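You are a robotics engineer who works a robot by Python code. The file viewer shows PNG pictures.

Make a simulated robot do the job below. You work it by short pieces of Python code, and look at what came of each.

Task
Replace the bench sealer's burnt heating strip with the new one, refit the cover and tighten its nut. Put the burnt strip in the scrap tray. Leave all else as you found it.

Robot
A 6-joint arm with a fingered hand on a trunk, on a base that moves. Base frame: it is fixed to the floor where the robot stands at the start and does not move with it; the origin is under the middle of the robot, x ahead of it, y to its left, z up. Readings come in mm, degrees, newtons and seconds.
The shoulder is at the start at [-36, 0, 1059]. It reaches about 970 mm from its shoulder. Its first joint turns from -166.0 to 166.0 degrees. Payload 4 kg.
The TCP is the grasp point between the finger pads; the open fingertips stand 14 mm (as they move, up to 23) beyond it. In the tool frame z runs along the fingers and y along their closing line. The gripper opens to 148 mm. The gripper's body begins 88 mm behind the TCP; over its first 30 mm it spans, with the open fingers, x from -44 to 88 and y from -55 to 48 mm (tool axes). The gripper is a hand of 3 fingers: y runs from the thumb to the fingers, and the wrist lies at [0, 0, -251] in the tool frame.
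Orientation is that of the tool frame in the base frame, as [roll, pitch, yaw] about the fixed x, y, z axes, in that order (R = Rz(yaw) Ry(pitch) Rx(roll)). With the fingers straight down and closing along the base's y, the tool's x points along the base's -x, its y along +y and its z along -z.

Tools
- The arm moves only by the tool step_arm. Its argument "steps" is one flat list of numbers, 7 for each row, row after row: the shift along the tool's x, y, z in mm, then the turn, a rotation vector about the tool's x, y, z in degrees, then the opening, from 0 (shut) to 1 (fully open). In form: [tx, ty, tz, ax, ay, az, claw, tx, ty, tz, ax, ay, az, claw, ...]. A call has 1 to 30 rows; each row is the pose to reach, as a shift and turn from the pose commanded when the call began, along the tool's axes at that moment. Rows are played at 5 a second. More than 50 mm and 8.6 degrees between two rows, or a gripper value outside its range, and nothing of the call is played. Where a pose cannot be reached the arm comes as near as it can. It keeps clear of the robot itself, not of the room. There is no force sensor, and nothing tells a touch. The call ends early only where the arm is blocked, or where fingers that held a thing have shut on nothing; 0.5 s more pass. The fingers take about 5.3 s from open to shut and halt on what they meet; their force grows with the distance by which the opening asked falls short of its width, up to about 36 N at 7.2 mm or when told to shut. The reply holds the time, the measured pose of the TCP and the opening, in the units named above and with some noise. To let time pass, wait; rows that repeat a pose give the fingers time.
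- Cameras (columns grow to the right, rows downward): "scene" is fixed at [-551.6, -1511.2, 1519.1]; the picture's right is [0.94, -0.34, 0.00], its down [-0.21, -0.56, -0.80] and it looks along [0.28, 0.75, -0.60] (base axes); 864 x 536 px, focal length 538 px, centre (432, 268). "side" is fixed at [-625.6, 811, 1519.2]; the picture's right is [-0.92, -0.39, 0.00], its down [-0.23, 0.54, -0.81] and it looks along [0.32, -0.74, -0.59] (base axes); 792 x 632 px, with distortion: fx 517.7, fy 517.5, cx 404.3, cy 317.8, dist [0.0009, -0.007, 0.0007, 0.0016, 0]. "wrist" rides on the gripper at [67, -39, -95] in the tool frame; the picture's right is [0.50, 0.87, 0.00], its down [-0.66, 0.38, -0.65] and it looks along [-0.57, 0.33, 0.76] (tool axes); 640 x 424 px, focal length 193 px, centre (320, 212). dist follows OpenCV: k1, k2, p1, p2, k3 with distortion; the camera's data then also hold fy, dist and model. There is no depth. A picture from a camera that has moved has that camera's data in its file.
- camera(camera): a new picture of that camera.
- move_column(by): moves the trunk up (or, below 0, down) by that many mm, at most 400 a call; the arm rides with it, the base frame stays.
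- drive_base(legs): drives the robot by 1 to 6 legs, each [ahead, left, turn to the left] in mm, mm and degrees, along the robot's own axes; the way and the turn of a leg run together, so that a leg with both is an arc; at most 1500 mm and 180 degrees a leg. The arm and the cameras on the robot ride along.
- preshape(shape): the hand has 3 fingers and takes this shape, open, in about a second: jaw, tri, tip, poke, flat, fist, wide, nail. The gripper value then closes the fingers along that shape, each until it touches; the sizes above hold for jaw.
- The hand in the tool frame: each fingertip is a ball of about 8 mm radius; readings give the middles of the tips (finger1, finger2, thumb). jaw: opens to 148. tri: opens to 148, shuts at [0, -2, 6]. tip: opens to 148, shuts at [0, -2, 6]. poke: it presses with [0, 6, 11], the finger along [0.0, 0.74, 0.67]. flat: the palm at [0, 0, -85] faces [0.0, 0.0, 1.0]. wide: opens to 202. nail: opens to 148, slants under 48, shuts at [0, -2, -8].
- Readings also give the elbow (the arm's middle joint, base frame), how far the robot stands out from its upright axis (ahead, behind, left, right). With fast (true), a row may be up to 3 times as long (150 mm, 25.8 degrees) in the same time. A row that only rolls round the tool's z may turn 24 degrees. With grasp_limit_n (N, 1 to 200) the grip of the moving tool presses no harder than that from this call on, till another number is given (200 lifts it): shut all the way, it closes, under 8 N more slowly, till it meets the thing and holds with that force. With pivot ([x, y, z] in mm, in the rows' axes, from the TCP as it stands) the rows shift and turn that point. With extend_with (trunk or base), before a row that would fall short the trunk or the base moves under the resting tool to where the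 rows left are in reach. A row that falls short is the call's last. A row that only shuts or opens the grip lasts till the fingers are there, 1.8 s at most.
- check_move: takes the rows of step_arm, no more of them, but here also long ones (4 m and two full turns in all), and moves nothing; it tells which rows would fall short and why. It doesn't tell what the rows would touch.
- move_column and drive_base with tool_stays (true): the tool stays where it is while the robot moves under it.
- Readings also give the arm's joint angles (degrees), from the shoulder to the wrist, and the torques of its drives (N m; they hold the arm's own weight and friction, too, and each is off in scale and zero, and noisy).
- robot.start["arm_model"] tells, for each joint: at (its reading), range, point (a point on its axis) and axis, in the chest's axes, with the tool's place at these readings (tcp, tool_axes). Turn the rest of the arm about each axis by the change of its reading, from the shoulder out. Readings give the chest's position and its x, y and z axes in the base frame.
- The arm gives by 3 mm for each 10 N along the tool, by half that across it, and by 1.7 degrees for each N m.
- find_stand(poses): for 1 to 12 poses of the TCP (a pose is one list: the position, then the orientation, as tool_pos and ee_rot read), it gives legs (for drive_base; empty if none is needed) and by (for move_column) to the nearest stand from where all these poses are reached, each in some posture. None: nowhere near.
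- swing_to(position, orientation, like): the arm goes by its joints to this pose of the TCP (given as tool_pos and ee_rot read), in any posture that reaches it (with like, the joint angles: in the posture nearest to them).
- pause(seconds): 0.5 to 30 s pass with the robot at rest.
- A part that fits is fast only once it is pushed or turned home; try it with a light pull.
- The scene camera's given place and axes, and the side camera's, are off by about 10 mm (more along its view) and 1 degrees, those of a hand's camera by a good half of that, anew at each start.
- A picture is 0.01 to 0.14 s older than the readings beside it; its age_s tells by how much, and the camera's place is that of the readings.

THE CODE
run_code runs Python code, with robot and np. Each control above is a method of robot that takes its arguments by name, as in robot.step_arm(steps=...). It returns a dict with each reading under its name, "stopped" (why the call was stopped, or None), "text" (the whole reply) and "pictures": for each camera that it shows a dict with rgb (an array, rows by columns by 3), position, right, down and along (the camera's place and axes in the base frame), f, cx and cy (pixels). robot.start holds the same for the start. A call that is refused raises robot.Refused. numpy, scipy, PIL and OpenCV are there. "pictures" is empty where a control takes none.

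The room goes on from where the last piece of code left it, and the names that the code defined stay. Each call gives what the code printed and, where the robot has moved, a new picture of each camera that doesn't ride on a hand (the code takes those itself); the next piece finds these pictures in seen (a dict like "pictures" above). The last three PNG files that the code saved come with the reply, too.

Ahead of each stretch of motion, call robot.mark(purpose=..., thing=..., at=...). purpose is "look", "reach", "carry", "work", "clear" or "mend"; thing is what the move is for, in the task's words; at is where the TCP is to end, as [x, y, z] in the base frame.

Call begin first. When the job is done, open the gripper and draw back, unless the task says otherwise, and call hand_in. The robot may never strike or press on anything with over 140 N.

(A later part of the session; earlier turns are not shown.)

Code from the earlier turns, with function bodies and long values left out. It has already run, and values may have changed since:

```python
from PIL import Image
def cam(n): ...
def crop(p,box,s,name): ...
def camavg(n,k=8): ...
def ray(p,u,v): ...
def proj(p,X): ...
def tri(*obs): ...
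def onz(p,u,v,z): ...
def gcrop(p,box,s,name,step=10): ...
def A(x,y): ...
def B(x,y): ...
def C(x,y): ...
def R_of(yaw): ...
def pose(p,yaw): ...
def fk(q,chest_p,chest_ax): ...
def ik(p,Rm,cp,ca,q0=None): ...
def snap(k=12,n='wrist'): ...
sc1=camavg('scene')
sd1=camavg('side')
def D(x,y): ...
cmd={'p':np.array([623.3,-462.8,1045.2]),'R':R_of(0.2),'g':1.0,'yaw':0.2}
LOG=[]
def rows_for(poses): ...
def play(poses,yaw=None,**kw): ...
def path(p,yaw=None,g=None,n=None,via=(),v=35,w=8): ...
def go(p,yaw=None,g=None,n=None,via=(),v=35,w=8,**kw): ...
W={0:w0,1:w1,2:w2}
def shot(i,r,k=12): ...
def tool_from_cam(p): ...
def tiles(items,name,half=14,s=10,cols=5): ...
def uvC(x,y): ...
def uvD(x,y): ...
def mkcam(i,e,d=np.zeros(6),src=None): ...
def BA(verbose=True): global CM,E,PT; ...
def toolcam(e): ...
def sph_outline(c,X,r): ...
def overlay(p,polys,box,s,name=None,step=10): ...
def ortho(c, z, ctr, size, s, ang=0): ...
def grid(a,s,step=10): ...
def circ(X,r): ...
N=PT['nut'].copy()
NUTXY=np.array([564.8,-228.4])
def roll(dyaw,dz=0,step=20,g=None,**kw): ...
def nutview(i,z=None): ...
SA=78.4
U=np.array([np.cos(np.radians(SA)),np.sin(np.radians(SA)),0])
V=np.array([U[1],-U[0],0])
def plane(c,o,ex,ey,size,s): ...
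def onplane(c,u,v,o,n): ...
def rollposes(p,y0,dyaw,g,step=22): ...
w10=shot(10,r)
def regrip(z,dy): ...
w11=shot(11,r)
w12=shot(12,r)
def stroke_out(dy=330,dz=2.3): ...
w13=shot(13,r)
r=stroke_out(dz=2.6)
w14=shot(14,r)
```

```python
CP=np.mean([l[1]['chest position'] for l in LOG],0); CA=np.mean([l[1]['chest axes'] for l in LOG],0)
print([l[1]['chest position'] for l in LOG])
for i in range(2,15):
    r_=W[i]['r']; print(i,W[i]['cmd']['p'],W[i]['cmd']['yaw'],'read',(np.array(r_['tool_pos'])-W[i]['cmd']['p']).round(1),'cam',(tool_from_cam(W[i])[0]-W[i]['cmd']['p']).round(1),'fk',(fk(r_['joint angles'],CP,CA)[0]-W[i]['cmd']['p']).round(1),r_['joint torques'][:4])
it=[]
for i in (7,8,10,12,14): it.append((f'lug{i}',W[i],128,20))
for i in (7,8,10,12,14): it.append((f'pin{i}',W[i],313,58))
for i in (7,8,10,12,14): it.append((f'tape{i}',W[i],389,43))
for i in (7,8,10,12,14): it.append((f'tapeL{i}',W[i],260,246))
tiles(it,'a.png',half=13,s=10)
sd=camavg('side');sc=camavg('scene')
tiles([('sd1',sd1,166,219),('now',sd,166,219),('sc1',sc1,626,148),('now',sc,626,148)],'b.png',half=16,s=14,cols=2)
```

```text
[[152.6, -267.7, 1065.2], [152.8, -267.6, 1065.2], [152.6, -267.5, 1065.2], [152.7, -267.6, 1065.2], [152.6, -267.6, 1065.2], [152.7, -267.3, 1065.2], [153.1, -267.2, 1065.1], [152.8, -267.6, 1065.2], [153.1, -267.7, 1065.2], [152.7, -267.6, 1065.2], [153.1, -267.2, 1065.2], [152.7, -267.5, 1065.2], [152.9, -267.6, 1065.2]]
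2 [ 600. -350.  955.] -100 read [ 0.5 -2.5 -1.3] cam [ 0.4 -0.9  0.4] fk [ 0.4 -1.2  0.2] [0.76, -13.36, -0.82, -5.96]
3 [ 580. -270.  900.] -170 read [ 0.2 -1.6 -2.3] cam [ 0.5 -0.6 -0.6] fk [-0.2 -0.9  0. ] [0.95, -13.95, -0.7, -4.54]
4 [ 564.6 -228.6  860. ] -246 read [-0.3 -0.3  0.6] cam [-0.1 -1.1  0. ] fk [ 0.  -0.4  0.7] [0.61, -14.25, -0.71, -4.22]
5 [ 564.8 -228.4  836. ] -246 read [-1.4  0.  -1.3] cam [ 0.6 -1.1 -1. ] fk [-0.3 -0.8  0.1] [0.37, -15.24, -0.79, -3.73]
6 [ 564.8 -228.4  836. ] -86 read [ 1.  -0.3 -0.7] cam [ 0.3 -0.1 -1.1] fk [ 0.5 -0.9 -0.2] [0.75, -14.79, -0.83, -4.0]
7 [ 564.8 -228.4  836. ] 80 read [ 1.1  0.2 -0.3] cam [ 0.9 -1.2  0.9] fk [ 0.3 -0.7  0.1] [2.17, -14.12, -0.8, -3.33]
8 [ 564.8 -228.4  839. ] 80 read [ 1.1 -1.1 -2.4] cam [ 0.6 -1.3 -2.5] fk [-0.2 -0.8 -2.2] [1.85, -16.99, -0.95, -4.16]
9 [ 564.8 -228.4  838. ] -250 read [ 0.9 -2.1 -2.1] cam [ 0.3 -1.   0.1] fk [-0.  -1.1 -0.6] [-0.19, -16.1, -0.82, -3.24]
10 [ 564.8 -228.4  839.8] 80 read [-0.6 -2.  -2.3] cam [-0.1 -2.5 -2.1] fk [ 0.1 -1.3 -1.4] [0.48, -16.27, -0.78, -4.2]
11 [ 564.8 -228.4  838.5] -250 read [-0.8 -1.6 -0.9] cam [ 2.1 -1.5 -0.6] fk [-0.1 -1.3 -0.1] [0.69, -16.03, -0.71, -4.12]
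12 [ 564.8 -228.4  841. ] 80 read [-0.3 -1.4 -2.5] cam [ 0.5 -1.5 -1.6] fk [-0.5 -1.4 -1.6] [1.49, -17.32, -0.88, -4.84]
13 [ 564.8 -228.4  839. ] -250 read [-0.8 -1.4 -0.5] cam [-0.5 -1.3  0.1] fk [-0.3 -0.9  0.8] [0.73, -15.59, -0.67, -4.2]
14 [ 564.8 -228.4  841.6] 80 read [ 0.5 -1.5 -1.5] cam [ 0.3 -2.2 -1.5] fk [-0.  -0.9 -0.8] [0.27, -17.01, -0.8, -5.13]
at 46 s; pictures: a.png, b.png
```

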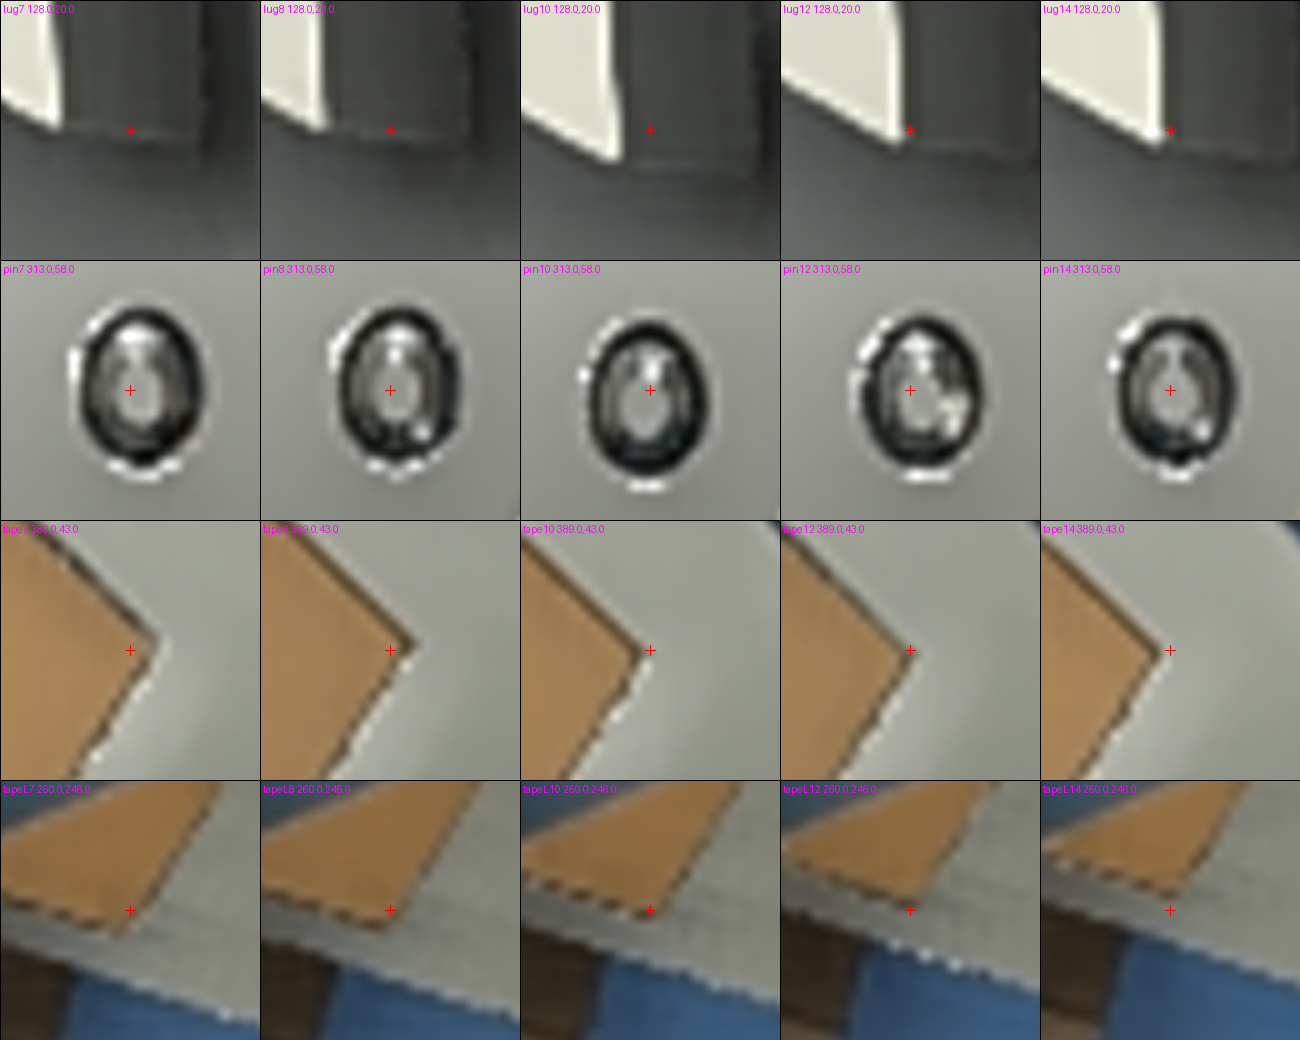

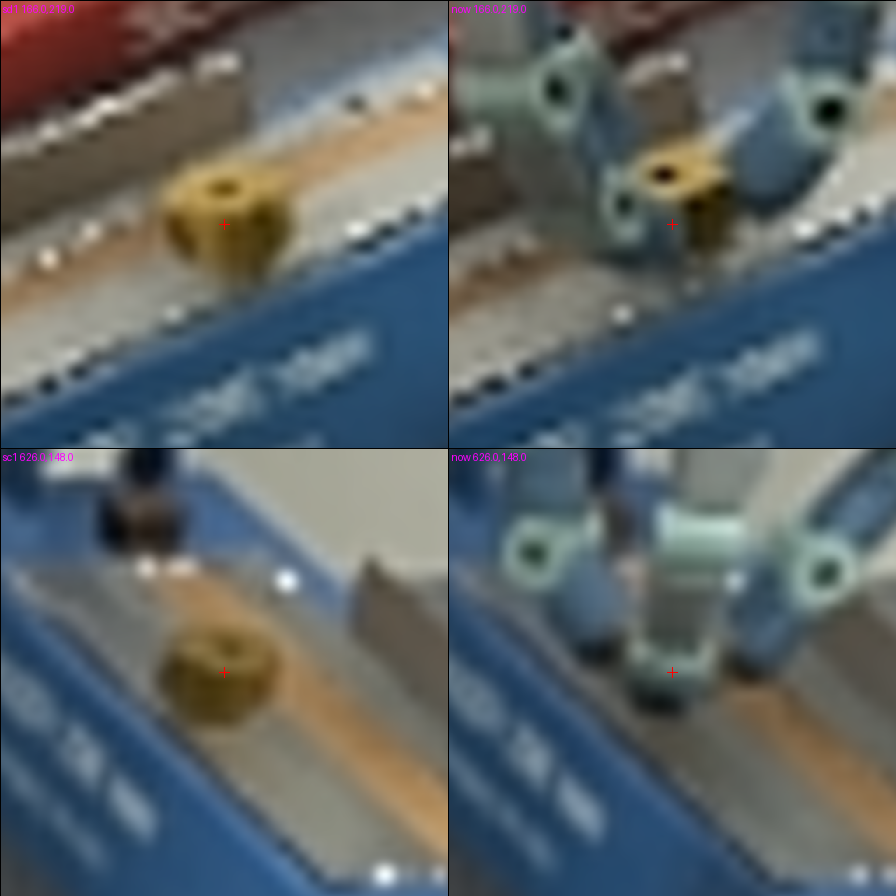

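```python
def est(i):
    r_=W[i]['r']
    return (np.array(r_['tool_pos'])+tool_from_cam(W[i])[0]+fk(r_['joint angles'],CP,CA)[0]-[0,0,.7])/3
turned=326+330*3-10
idx=15
def cycle_out():
    global idx,turned
    ztop=835+turned/360
    r=regrip(ztop+0.8,-330); shot(idx,r,4); print('grip at',est(idx).round(1)); idx+=1
    r=stroke_out(dz=3.3); shot(idx,r,6); turned+=330
    lag=cmd['p'][2]-est(idx)[2]; print('turns',round(turned/360,2),'end',est(idx).round(1),'lag',round(lag,1)); idx+=1
    Image.fromarray(np.hstack([grid(nutview(i),14,5) for i in (idx-3,idx-2,idx-1)])).save('a.png')
    return lag,r['joint torques'][1]
print(cycle_out())
```

```text
t 51.7 stopped None pos [563.7, -230.5, 838.8] err [-1.1 -2.1 -0.6] rerr [-0.1   0.28  0.1 ] grip 23.3
  q [-5.7, 15.4, 0.0, 127.9, -2.2, 26.9, 167.7] tau [0.28, -15.12, -0.7, -4.66, 0.12, -0.18, -0.07] tips [[14.2, 8.2, 4.8], [-14.7, 8.0, 5.5], [-0.6, -18.9, 4.3]]
grip at [ 564. -230.  839.]
t 55.6 stopped None pos [565.4, -229.0, 841.8] err [ 0.6 -0.6 -0.9] rerr [-0.03 -0.2   0.  ] grip 23.0
  q [-5.7, 14.8, 0.0, 127.9, -2.1, 27.2, -162.4] tau [0.78, -14.1, -0.81, -4.04, 0.17, -0.06, -0.05] tips [[14.8, 9.1, 5.4], [-14.2, 8.6, 4.2], [-0.2, -18.0, 3.9]]
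turns 4.54 end [ 564.9 -229.3  842.3] lag 0.4
(np.float64(0.4204478582781803), -14.1)
at 56 s; pictures: scene, side, a.png
```

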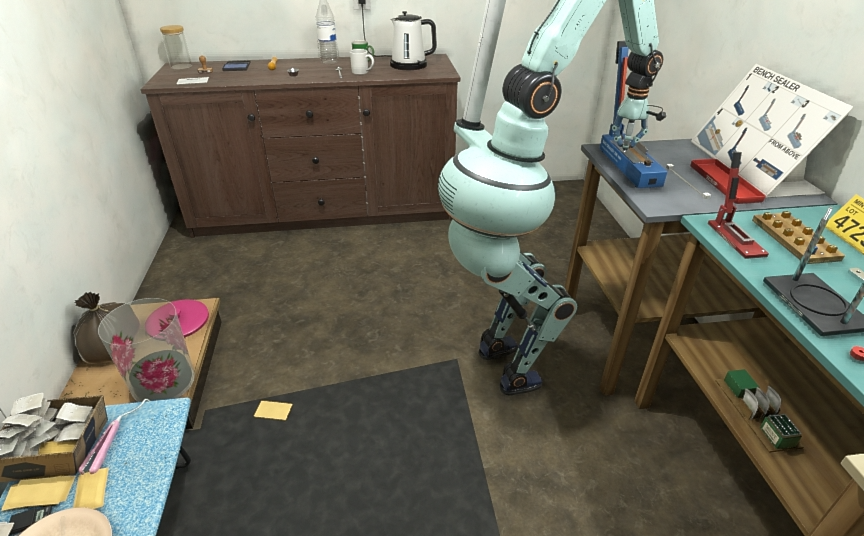

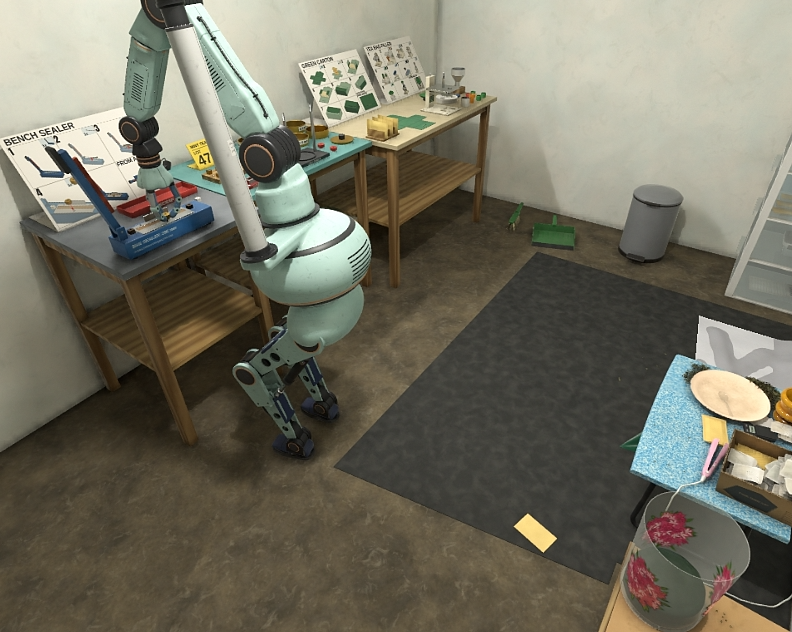

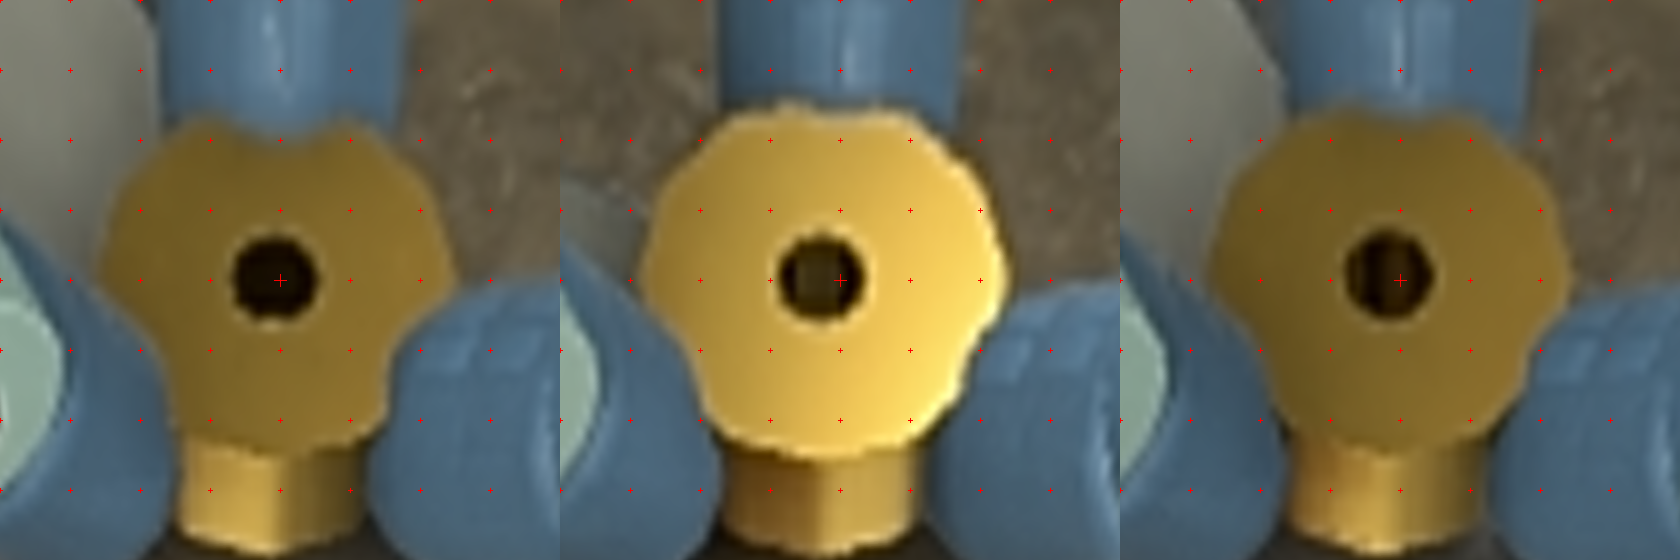

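```python
c=mkcam(12,E); T=onz(c,127.3,21.7,771.7); print(T,[(h,proj(c,T-[0,0,h]).round(1)) for h in (9,10,11,12)])
robot.mark(purpose='carry',thing="cover's nut",at=[535,-450,777])
r=go((*NUTXY,858),n=4)
w17=shot(17,r); print(est(17))
crop(w17,(0,0,640,424),2,'c.png'); gcrop(w17,(275,130,375,240),9,'a.png')
```

```text
[ 706.3 -272.6  771.7] [(9, array([137.9,  23. ])), (10, array([139. ,  23.1])), (11, array([140.1,  23.2])), (12, array([141.1,  23.4]))]
t 57.5 stopped None pos [565.7, -232.2, 857.7] err [ 0.9 -3.8 -0.3] rerr [-0.02 -0.1  -0.1 ] grip 22.9
  q [-5.6, 12.8, 0.0, 127.5, -1.9, 29.6, -162.6] tau [0.24, -14.3, -0.76, -4.03, 0.07, -0.13, -0.03] tips [[14.8, 9.1, 5.4], [-14.2, 8.6, 4.2], [-0.1, -17.7, 5.0]]
[ 565.65152762 -231.13631878  857.20450474]
at 58 s; pictures: scene, side, c.png, a.png
```

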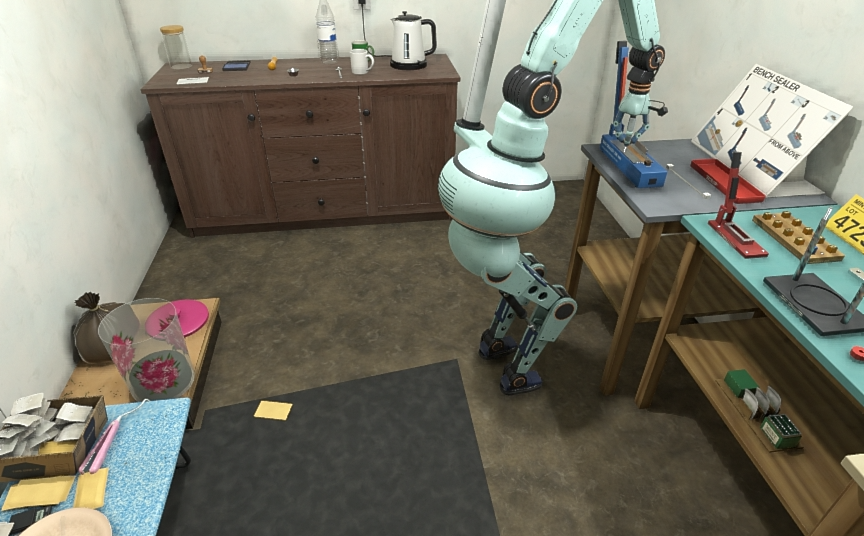

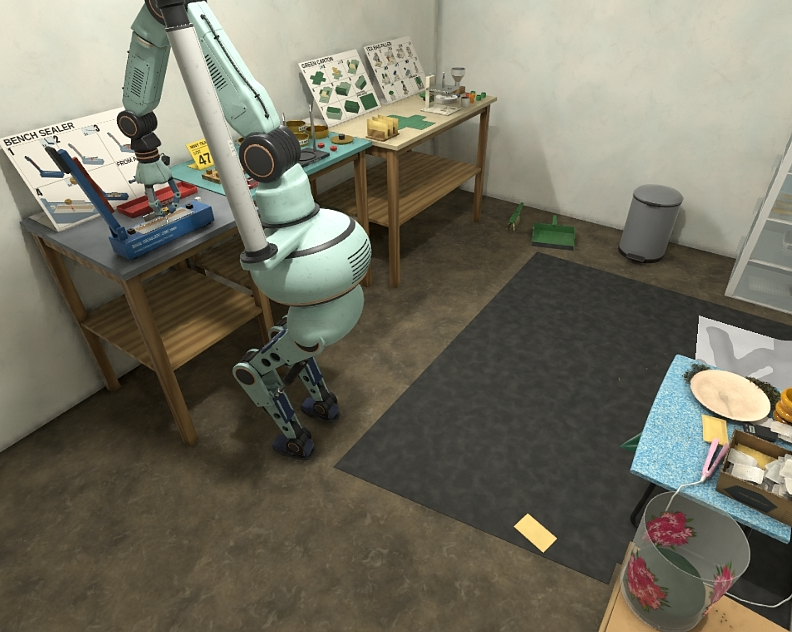

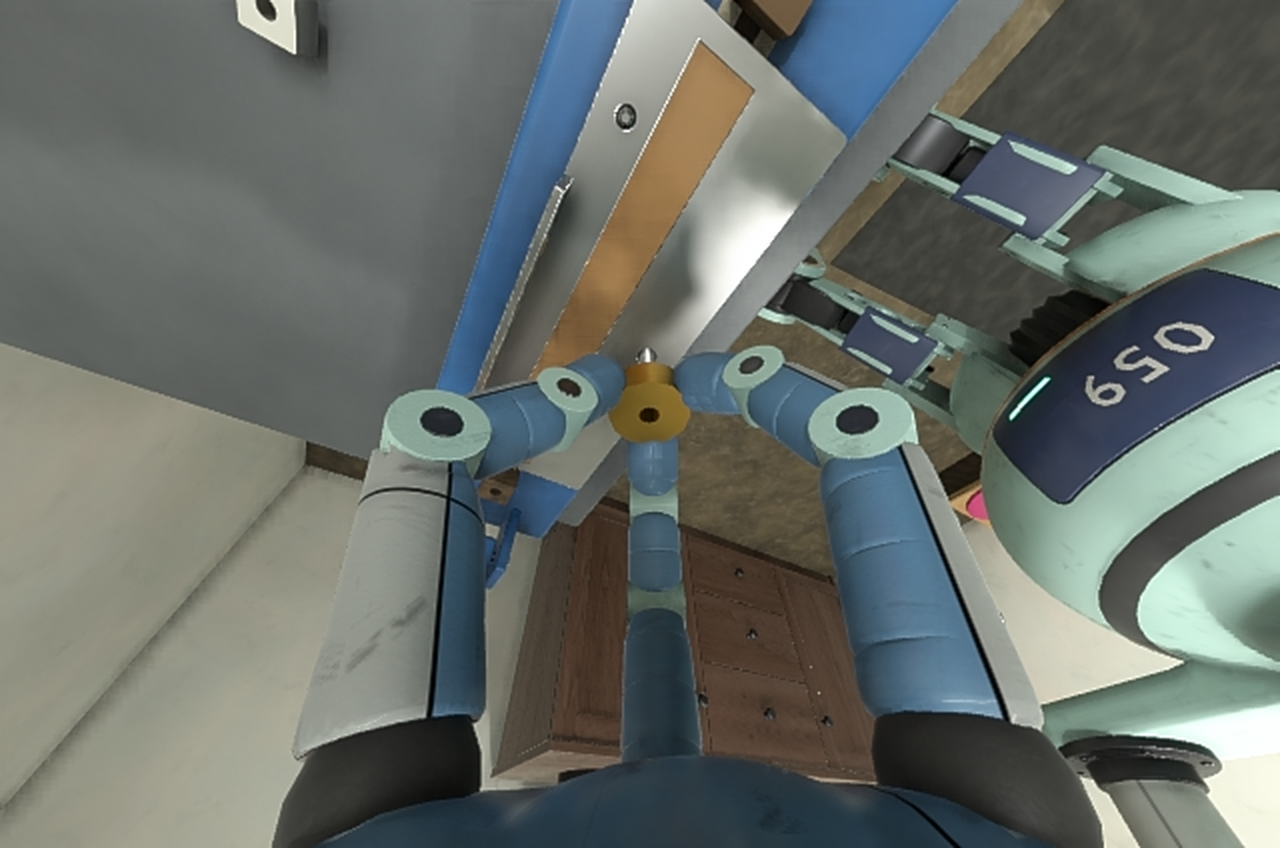

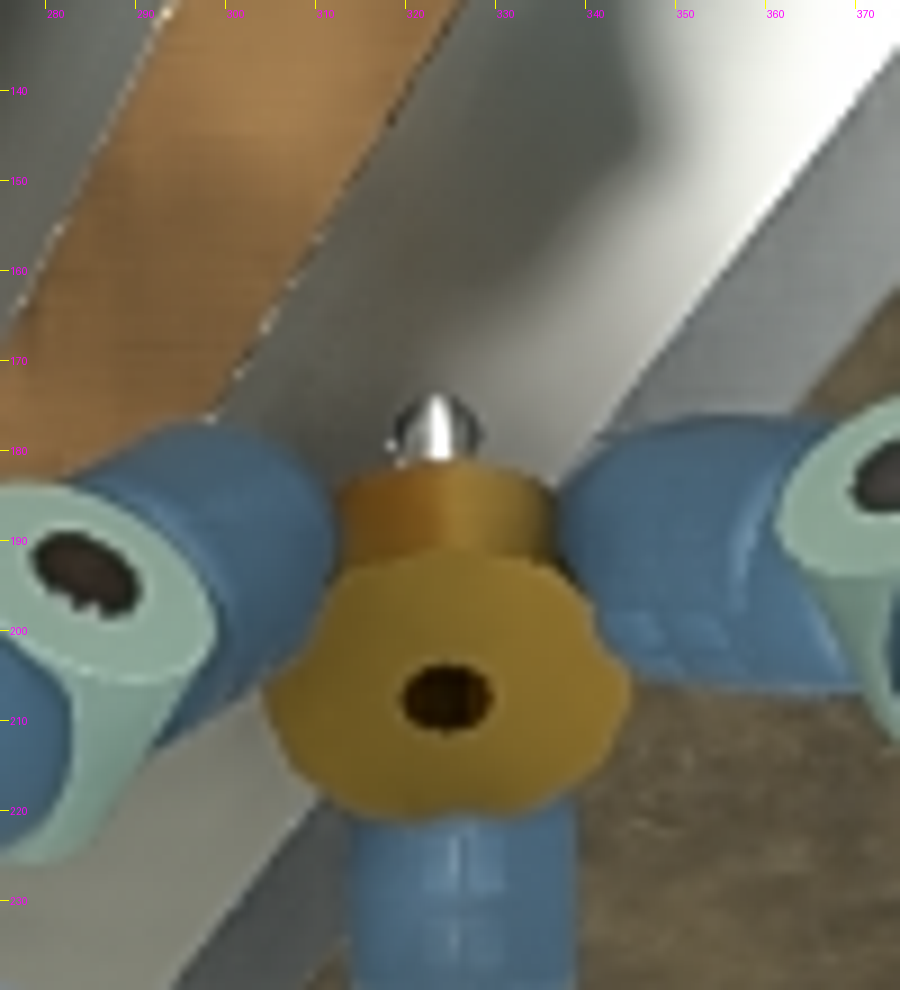

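```python
NUTPARK=np.array([537,-452,776.0])
ps=path(NUTPARK+[0,0,12],20,via=[(537,-452,868)],v=32)
ps+=[(NUTPARK+[0,0,dz],R_of(20),0.0) for dz in (5,1.5,0)]
r=play(ps,yaw=20)
w18=shot(18,r); print(est(18))
crop(w18,(0,0,640,424),2,'c.png')
Image.fromarray(np.hstack([grid(nutview(i),14,5) for i in (17,18)])).save('a.png')
sc=camavg('scene'); crop(sc,(610,140,700,220),10,'b.png')
```

```text
t 60.2 stopped None pos [537.3, -452.8, 775.7] err [ 0.3 -0.8 -0.3] rerr [-0.22  0.03  0.  ] grip 23.0
  q [27.6, 26.9, 0.0, 124.9, 13.4, 19.6, -149.7] tau [1.72, -17.23, -0.88, -2.8, 0.03, -0.18, -0.01] tips [[13.5, 9.1, 4.9], [-13.6, 7.9, 4.6], [-0.2, -18.3, 3.7]]
[ 537.3875833  -452.56477892  775.88684275]
at 60 s; pictures: scene, side, c.png, a.png, b.png
```

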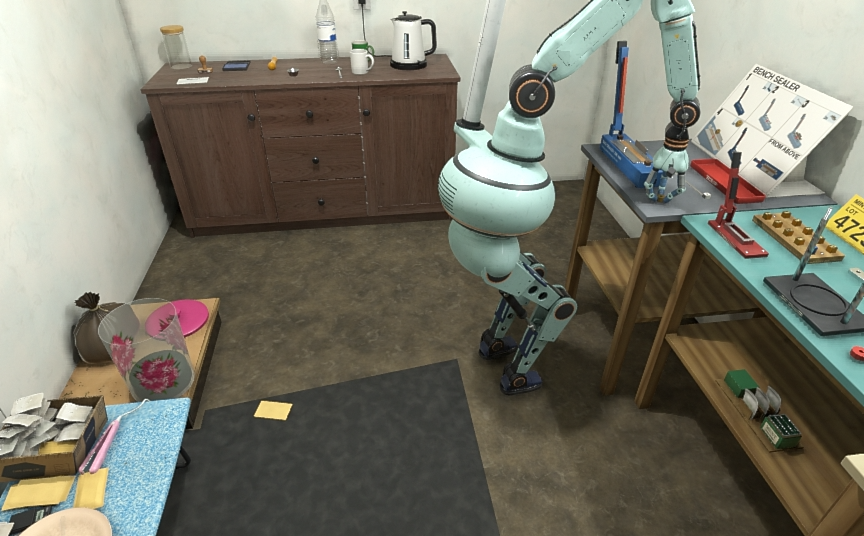

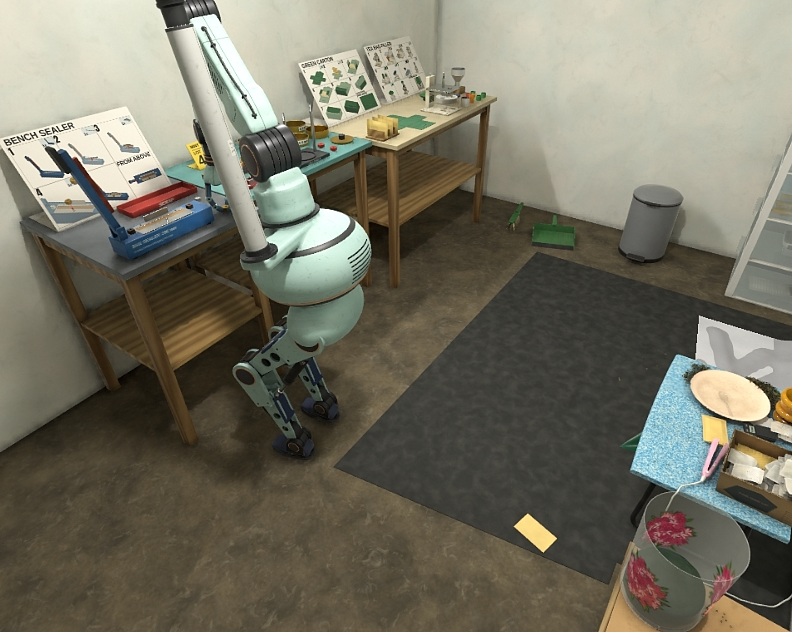

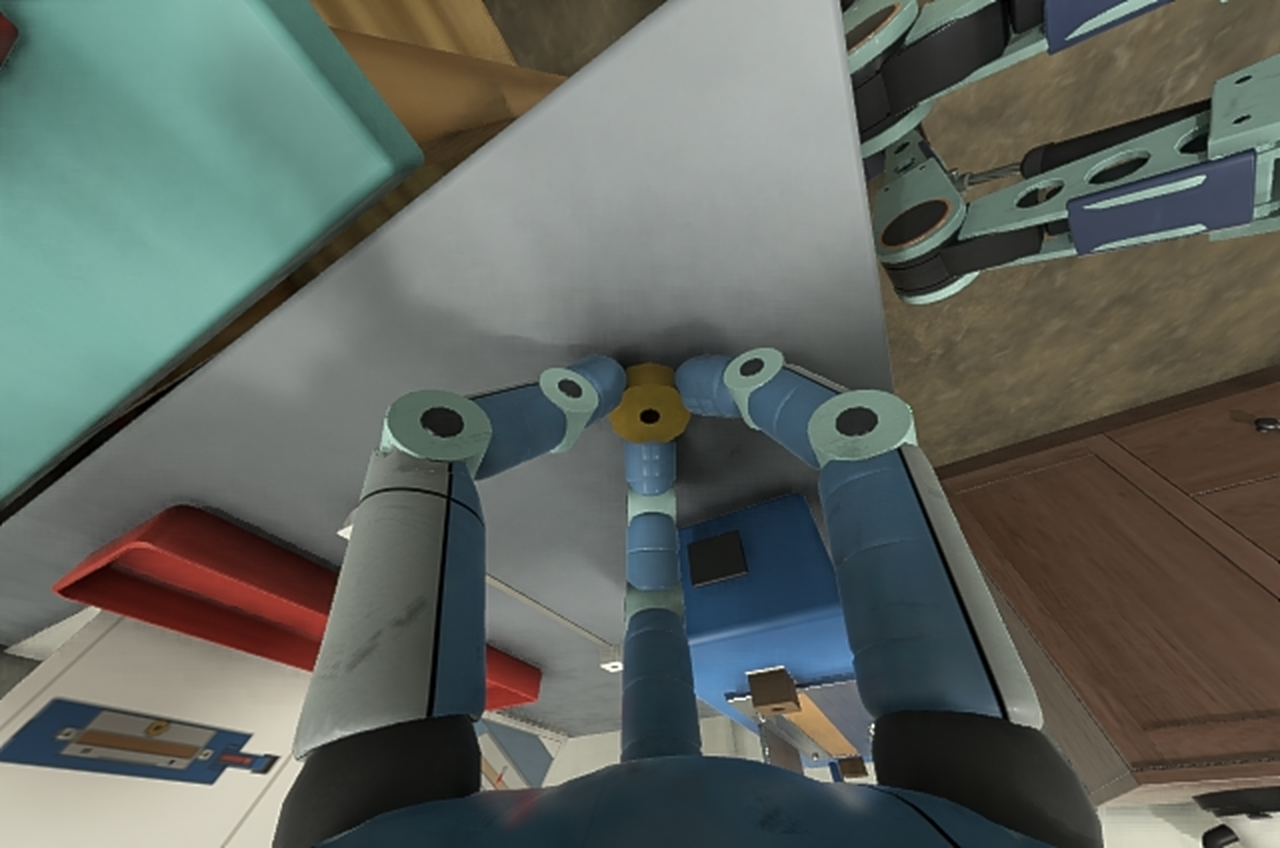

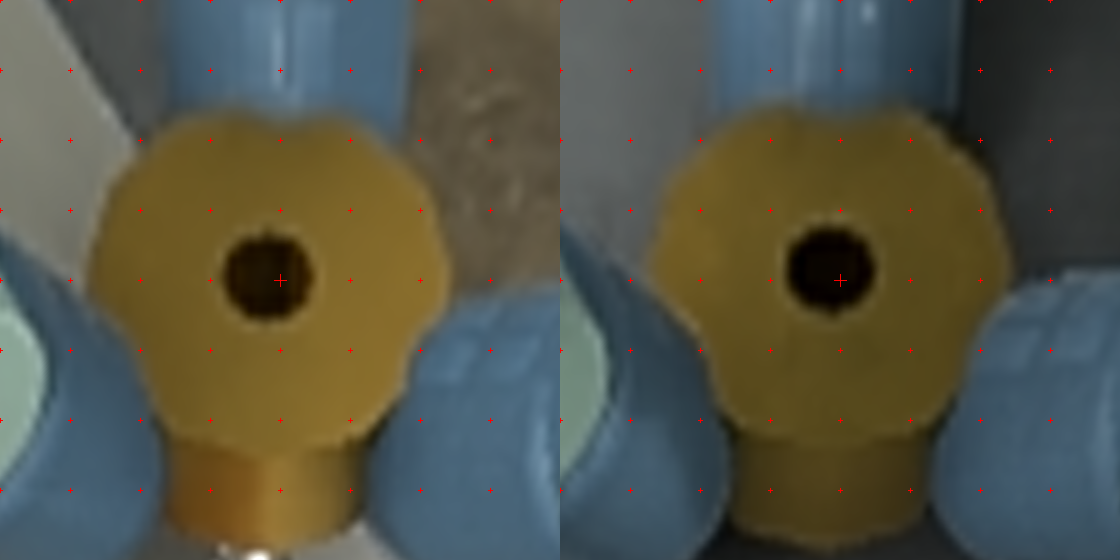

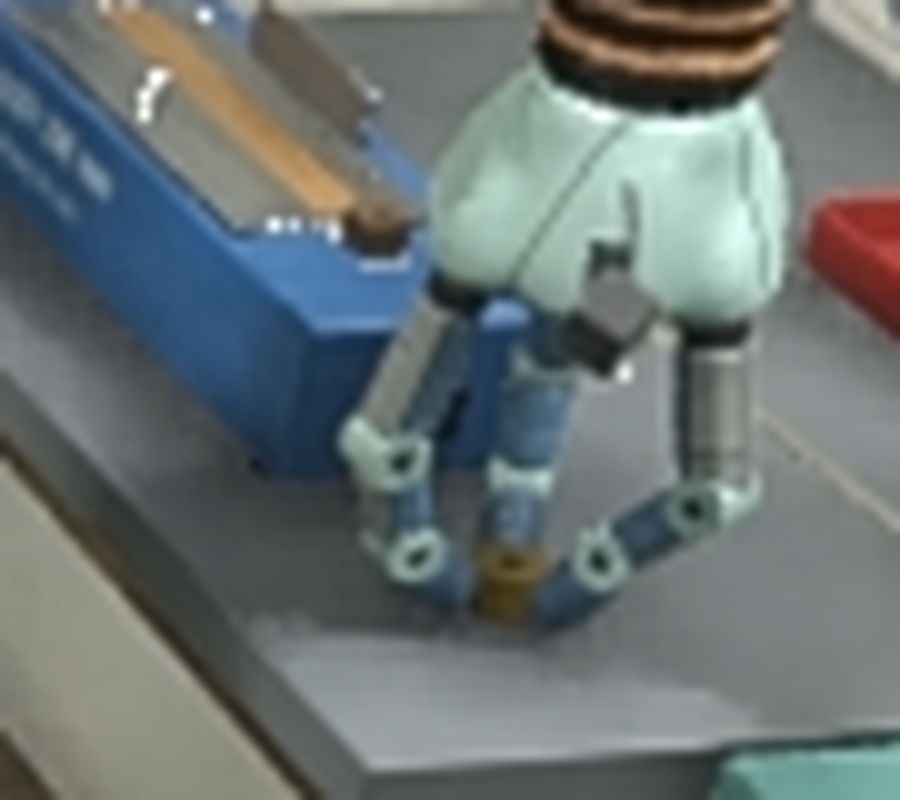

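```python
OFF=np.array([0.2,-1.1,-0.3])   # measured minus commanded
def S(u,v,z): return np.array([N[0],N[1],0])+u*U+v*V+np.array([0,0,z])
robot.mark(purpose='clear',thing="cover's nut",at=[537,-452,806])
r=play([(cmd['p'],cmd['R'],0.25),(cmd['p']+[0,0,10],cmd['R'],0.25),(cmd['p']+[0,0,30],cmd['R'],0.25)])
w19=shot(19,r); print(est(19)); gcrop(w19,(265,130,385,240),8,'a.png')
TAB=S(0,49,836.5)
robot.mark(purpose='reach',thing="cover",at=TAB.round(0).tolist())
r=go(TAB+[0,0,24]-OFF,SA,0.2,via=[(537,-452,880)],v=32)
w20=shot(20,r); print(est(20),TAB); crop(w20,(0,0,640,424),2,'c.png')
```

```text
t 62.0 stopped None pos [538.1, -453.8, 805.3] err [ 1.1 -1.8 -0.7] rerr [-0.19 -0.07  0.  ] grip 36.9
  q [28.1, 22.6, 0.0, 125.2, 11.4, 23.7, -148.0] tau [1.64, -15.73, -0.8, -3.52, 0.02, -0.01, 0.05] tips [[22.7, 13.8, 6.9], [-23.1, 13.4, 5.8], [0.3, -27.2, 6.0]]
[ 537.5681597  -453.46679698  805.2405836 ]
t 64.3 stopped None pos [613.1, -237.9, 860.7] err [ 0.5  0.2 -0.1] rerr [-0.12 -0.08 -0.1 ] grip 30.1
  q [-4.0, 17.2, 0.0, 118.4, -1.6, 34.3, -162.8] tau [0.97, -15.89, -0.79, -4.37, 0.1, -0.16, -0.04] tips [[20.0, 11.7, 5.5], [-19.6, 11.0, 6.0], [0.3, -23.0, 5.8]]
[ 613.43556322 -237.95590904  860.53859103] [ 612.79109431 -239.22570082  836.5       ]
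at 64 s; pictures: scene, side, a.png, c.png
```

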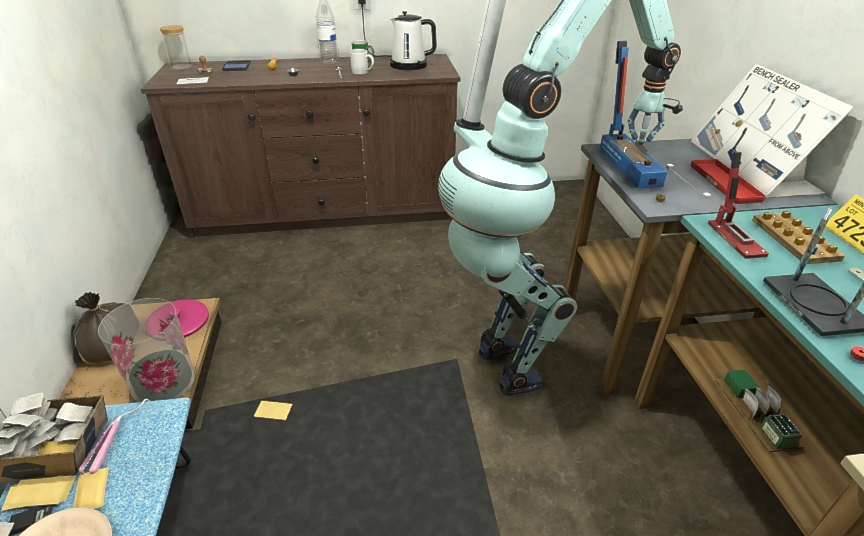

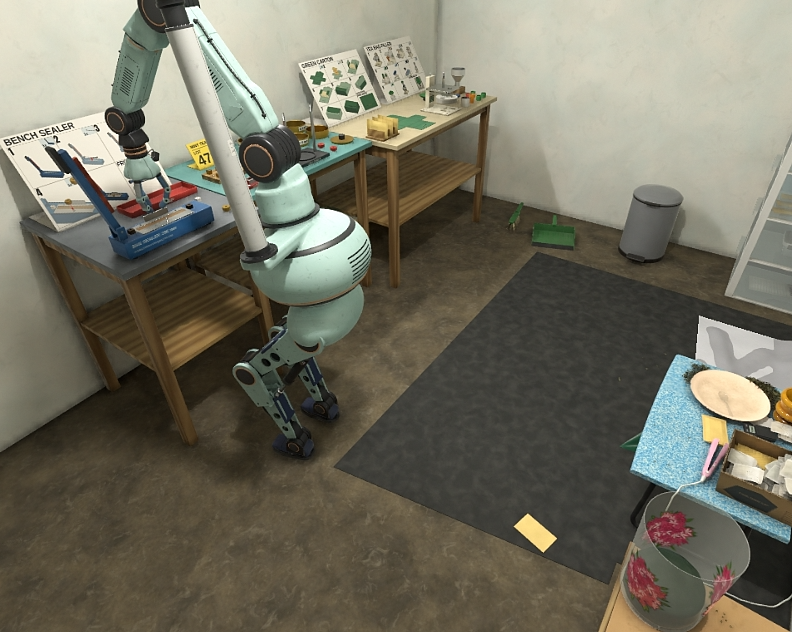

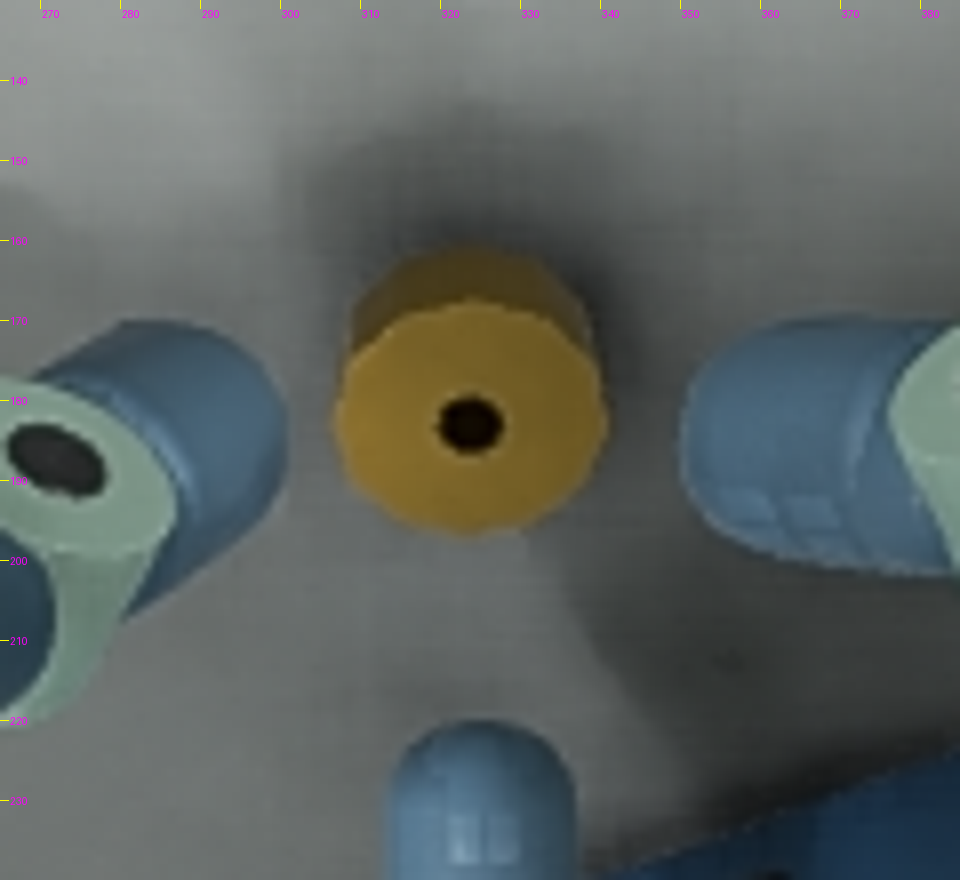

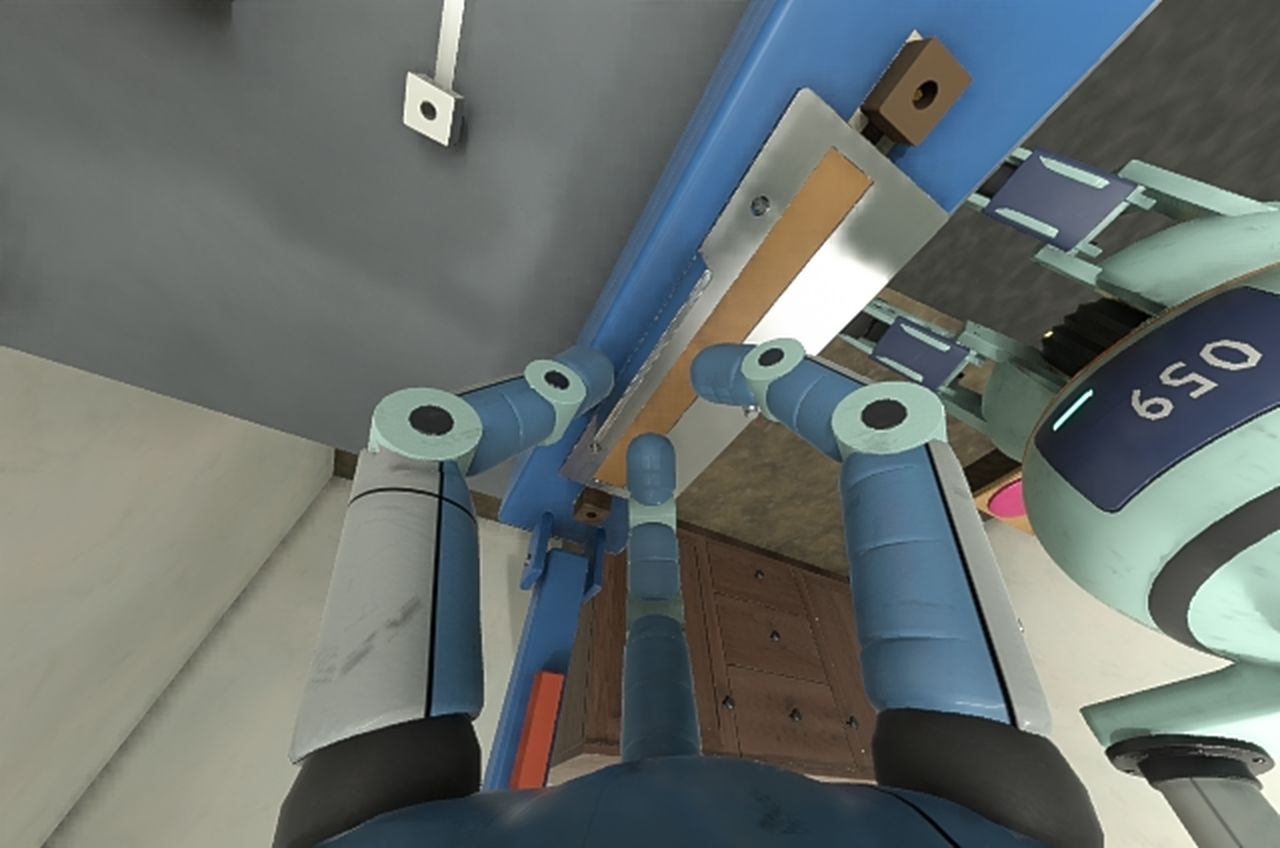

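```python
PT['endL']=S(100,27.5,828.4)
def show(i,keys,name,c=None,half=10,s=13):
    c=c or mkcam(i,E); tiles([(k,W[i],*proj(c,PT[k])) for k in keys],name,half=half,s=s)
    print(i,{k:tuple(proj(c,PT[k]).round(1).tolist()) for k in keys})
show(20,['newL','endR','endL','pinR','pinL','tapeFR','tapeBR','covBR','covFR'],'a.png')
show(6,['newL','newR','endR','endL','pinL','tapeFR','tapeFL','covFL','covFR'],'b.png')
show(5,['endR','endL','pinR','pinL','tapeFR','tapeBR','covBR','covFR'],'c.png')
```

```text
20 {'newL': (215.7, 56.0), 'endR': (464.1, 48.4), 'endL': (296.2, 257.8), 'pinR': (381.3, 103.2), 'pinL': (298.6, 223.8), 'tapeFR': (438.3, 92.0), 'tapeBR': (417.8, 74.1), 'covBR': (403.6, 43.7), 'covFR': (476.5, 109.3)}
6 {'newL': (391.8, 250.2), 'newR': (296.8, 301.5), 'endR': (268.9, 275.5), 'endL': (508.3, 120.6), 'pinL': (435.4, 180.1), 'tapeFR': (274.1, 256.4), 'tapeFL': (456.2, 129.4), 'covFL': (445.1, 73.5), 'covFR': (242.8, 245.1)}
5 {'endR': (508.7, 82.1), 'endL': (181.9, 221.0), 'pinR': (404.0, 82.3), 'pinL': (212.1, 175.3), 'tapeFR': (454.0, 115.4), 'tapeBR': (454.5, 78.2), 'covBR': (469.3, 26.5), 'covFR': (464.1, 158.6)}
at 64 s; pictures: a.png, b.png, c.png
```

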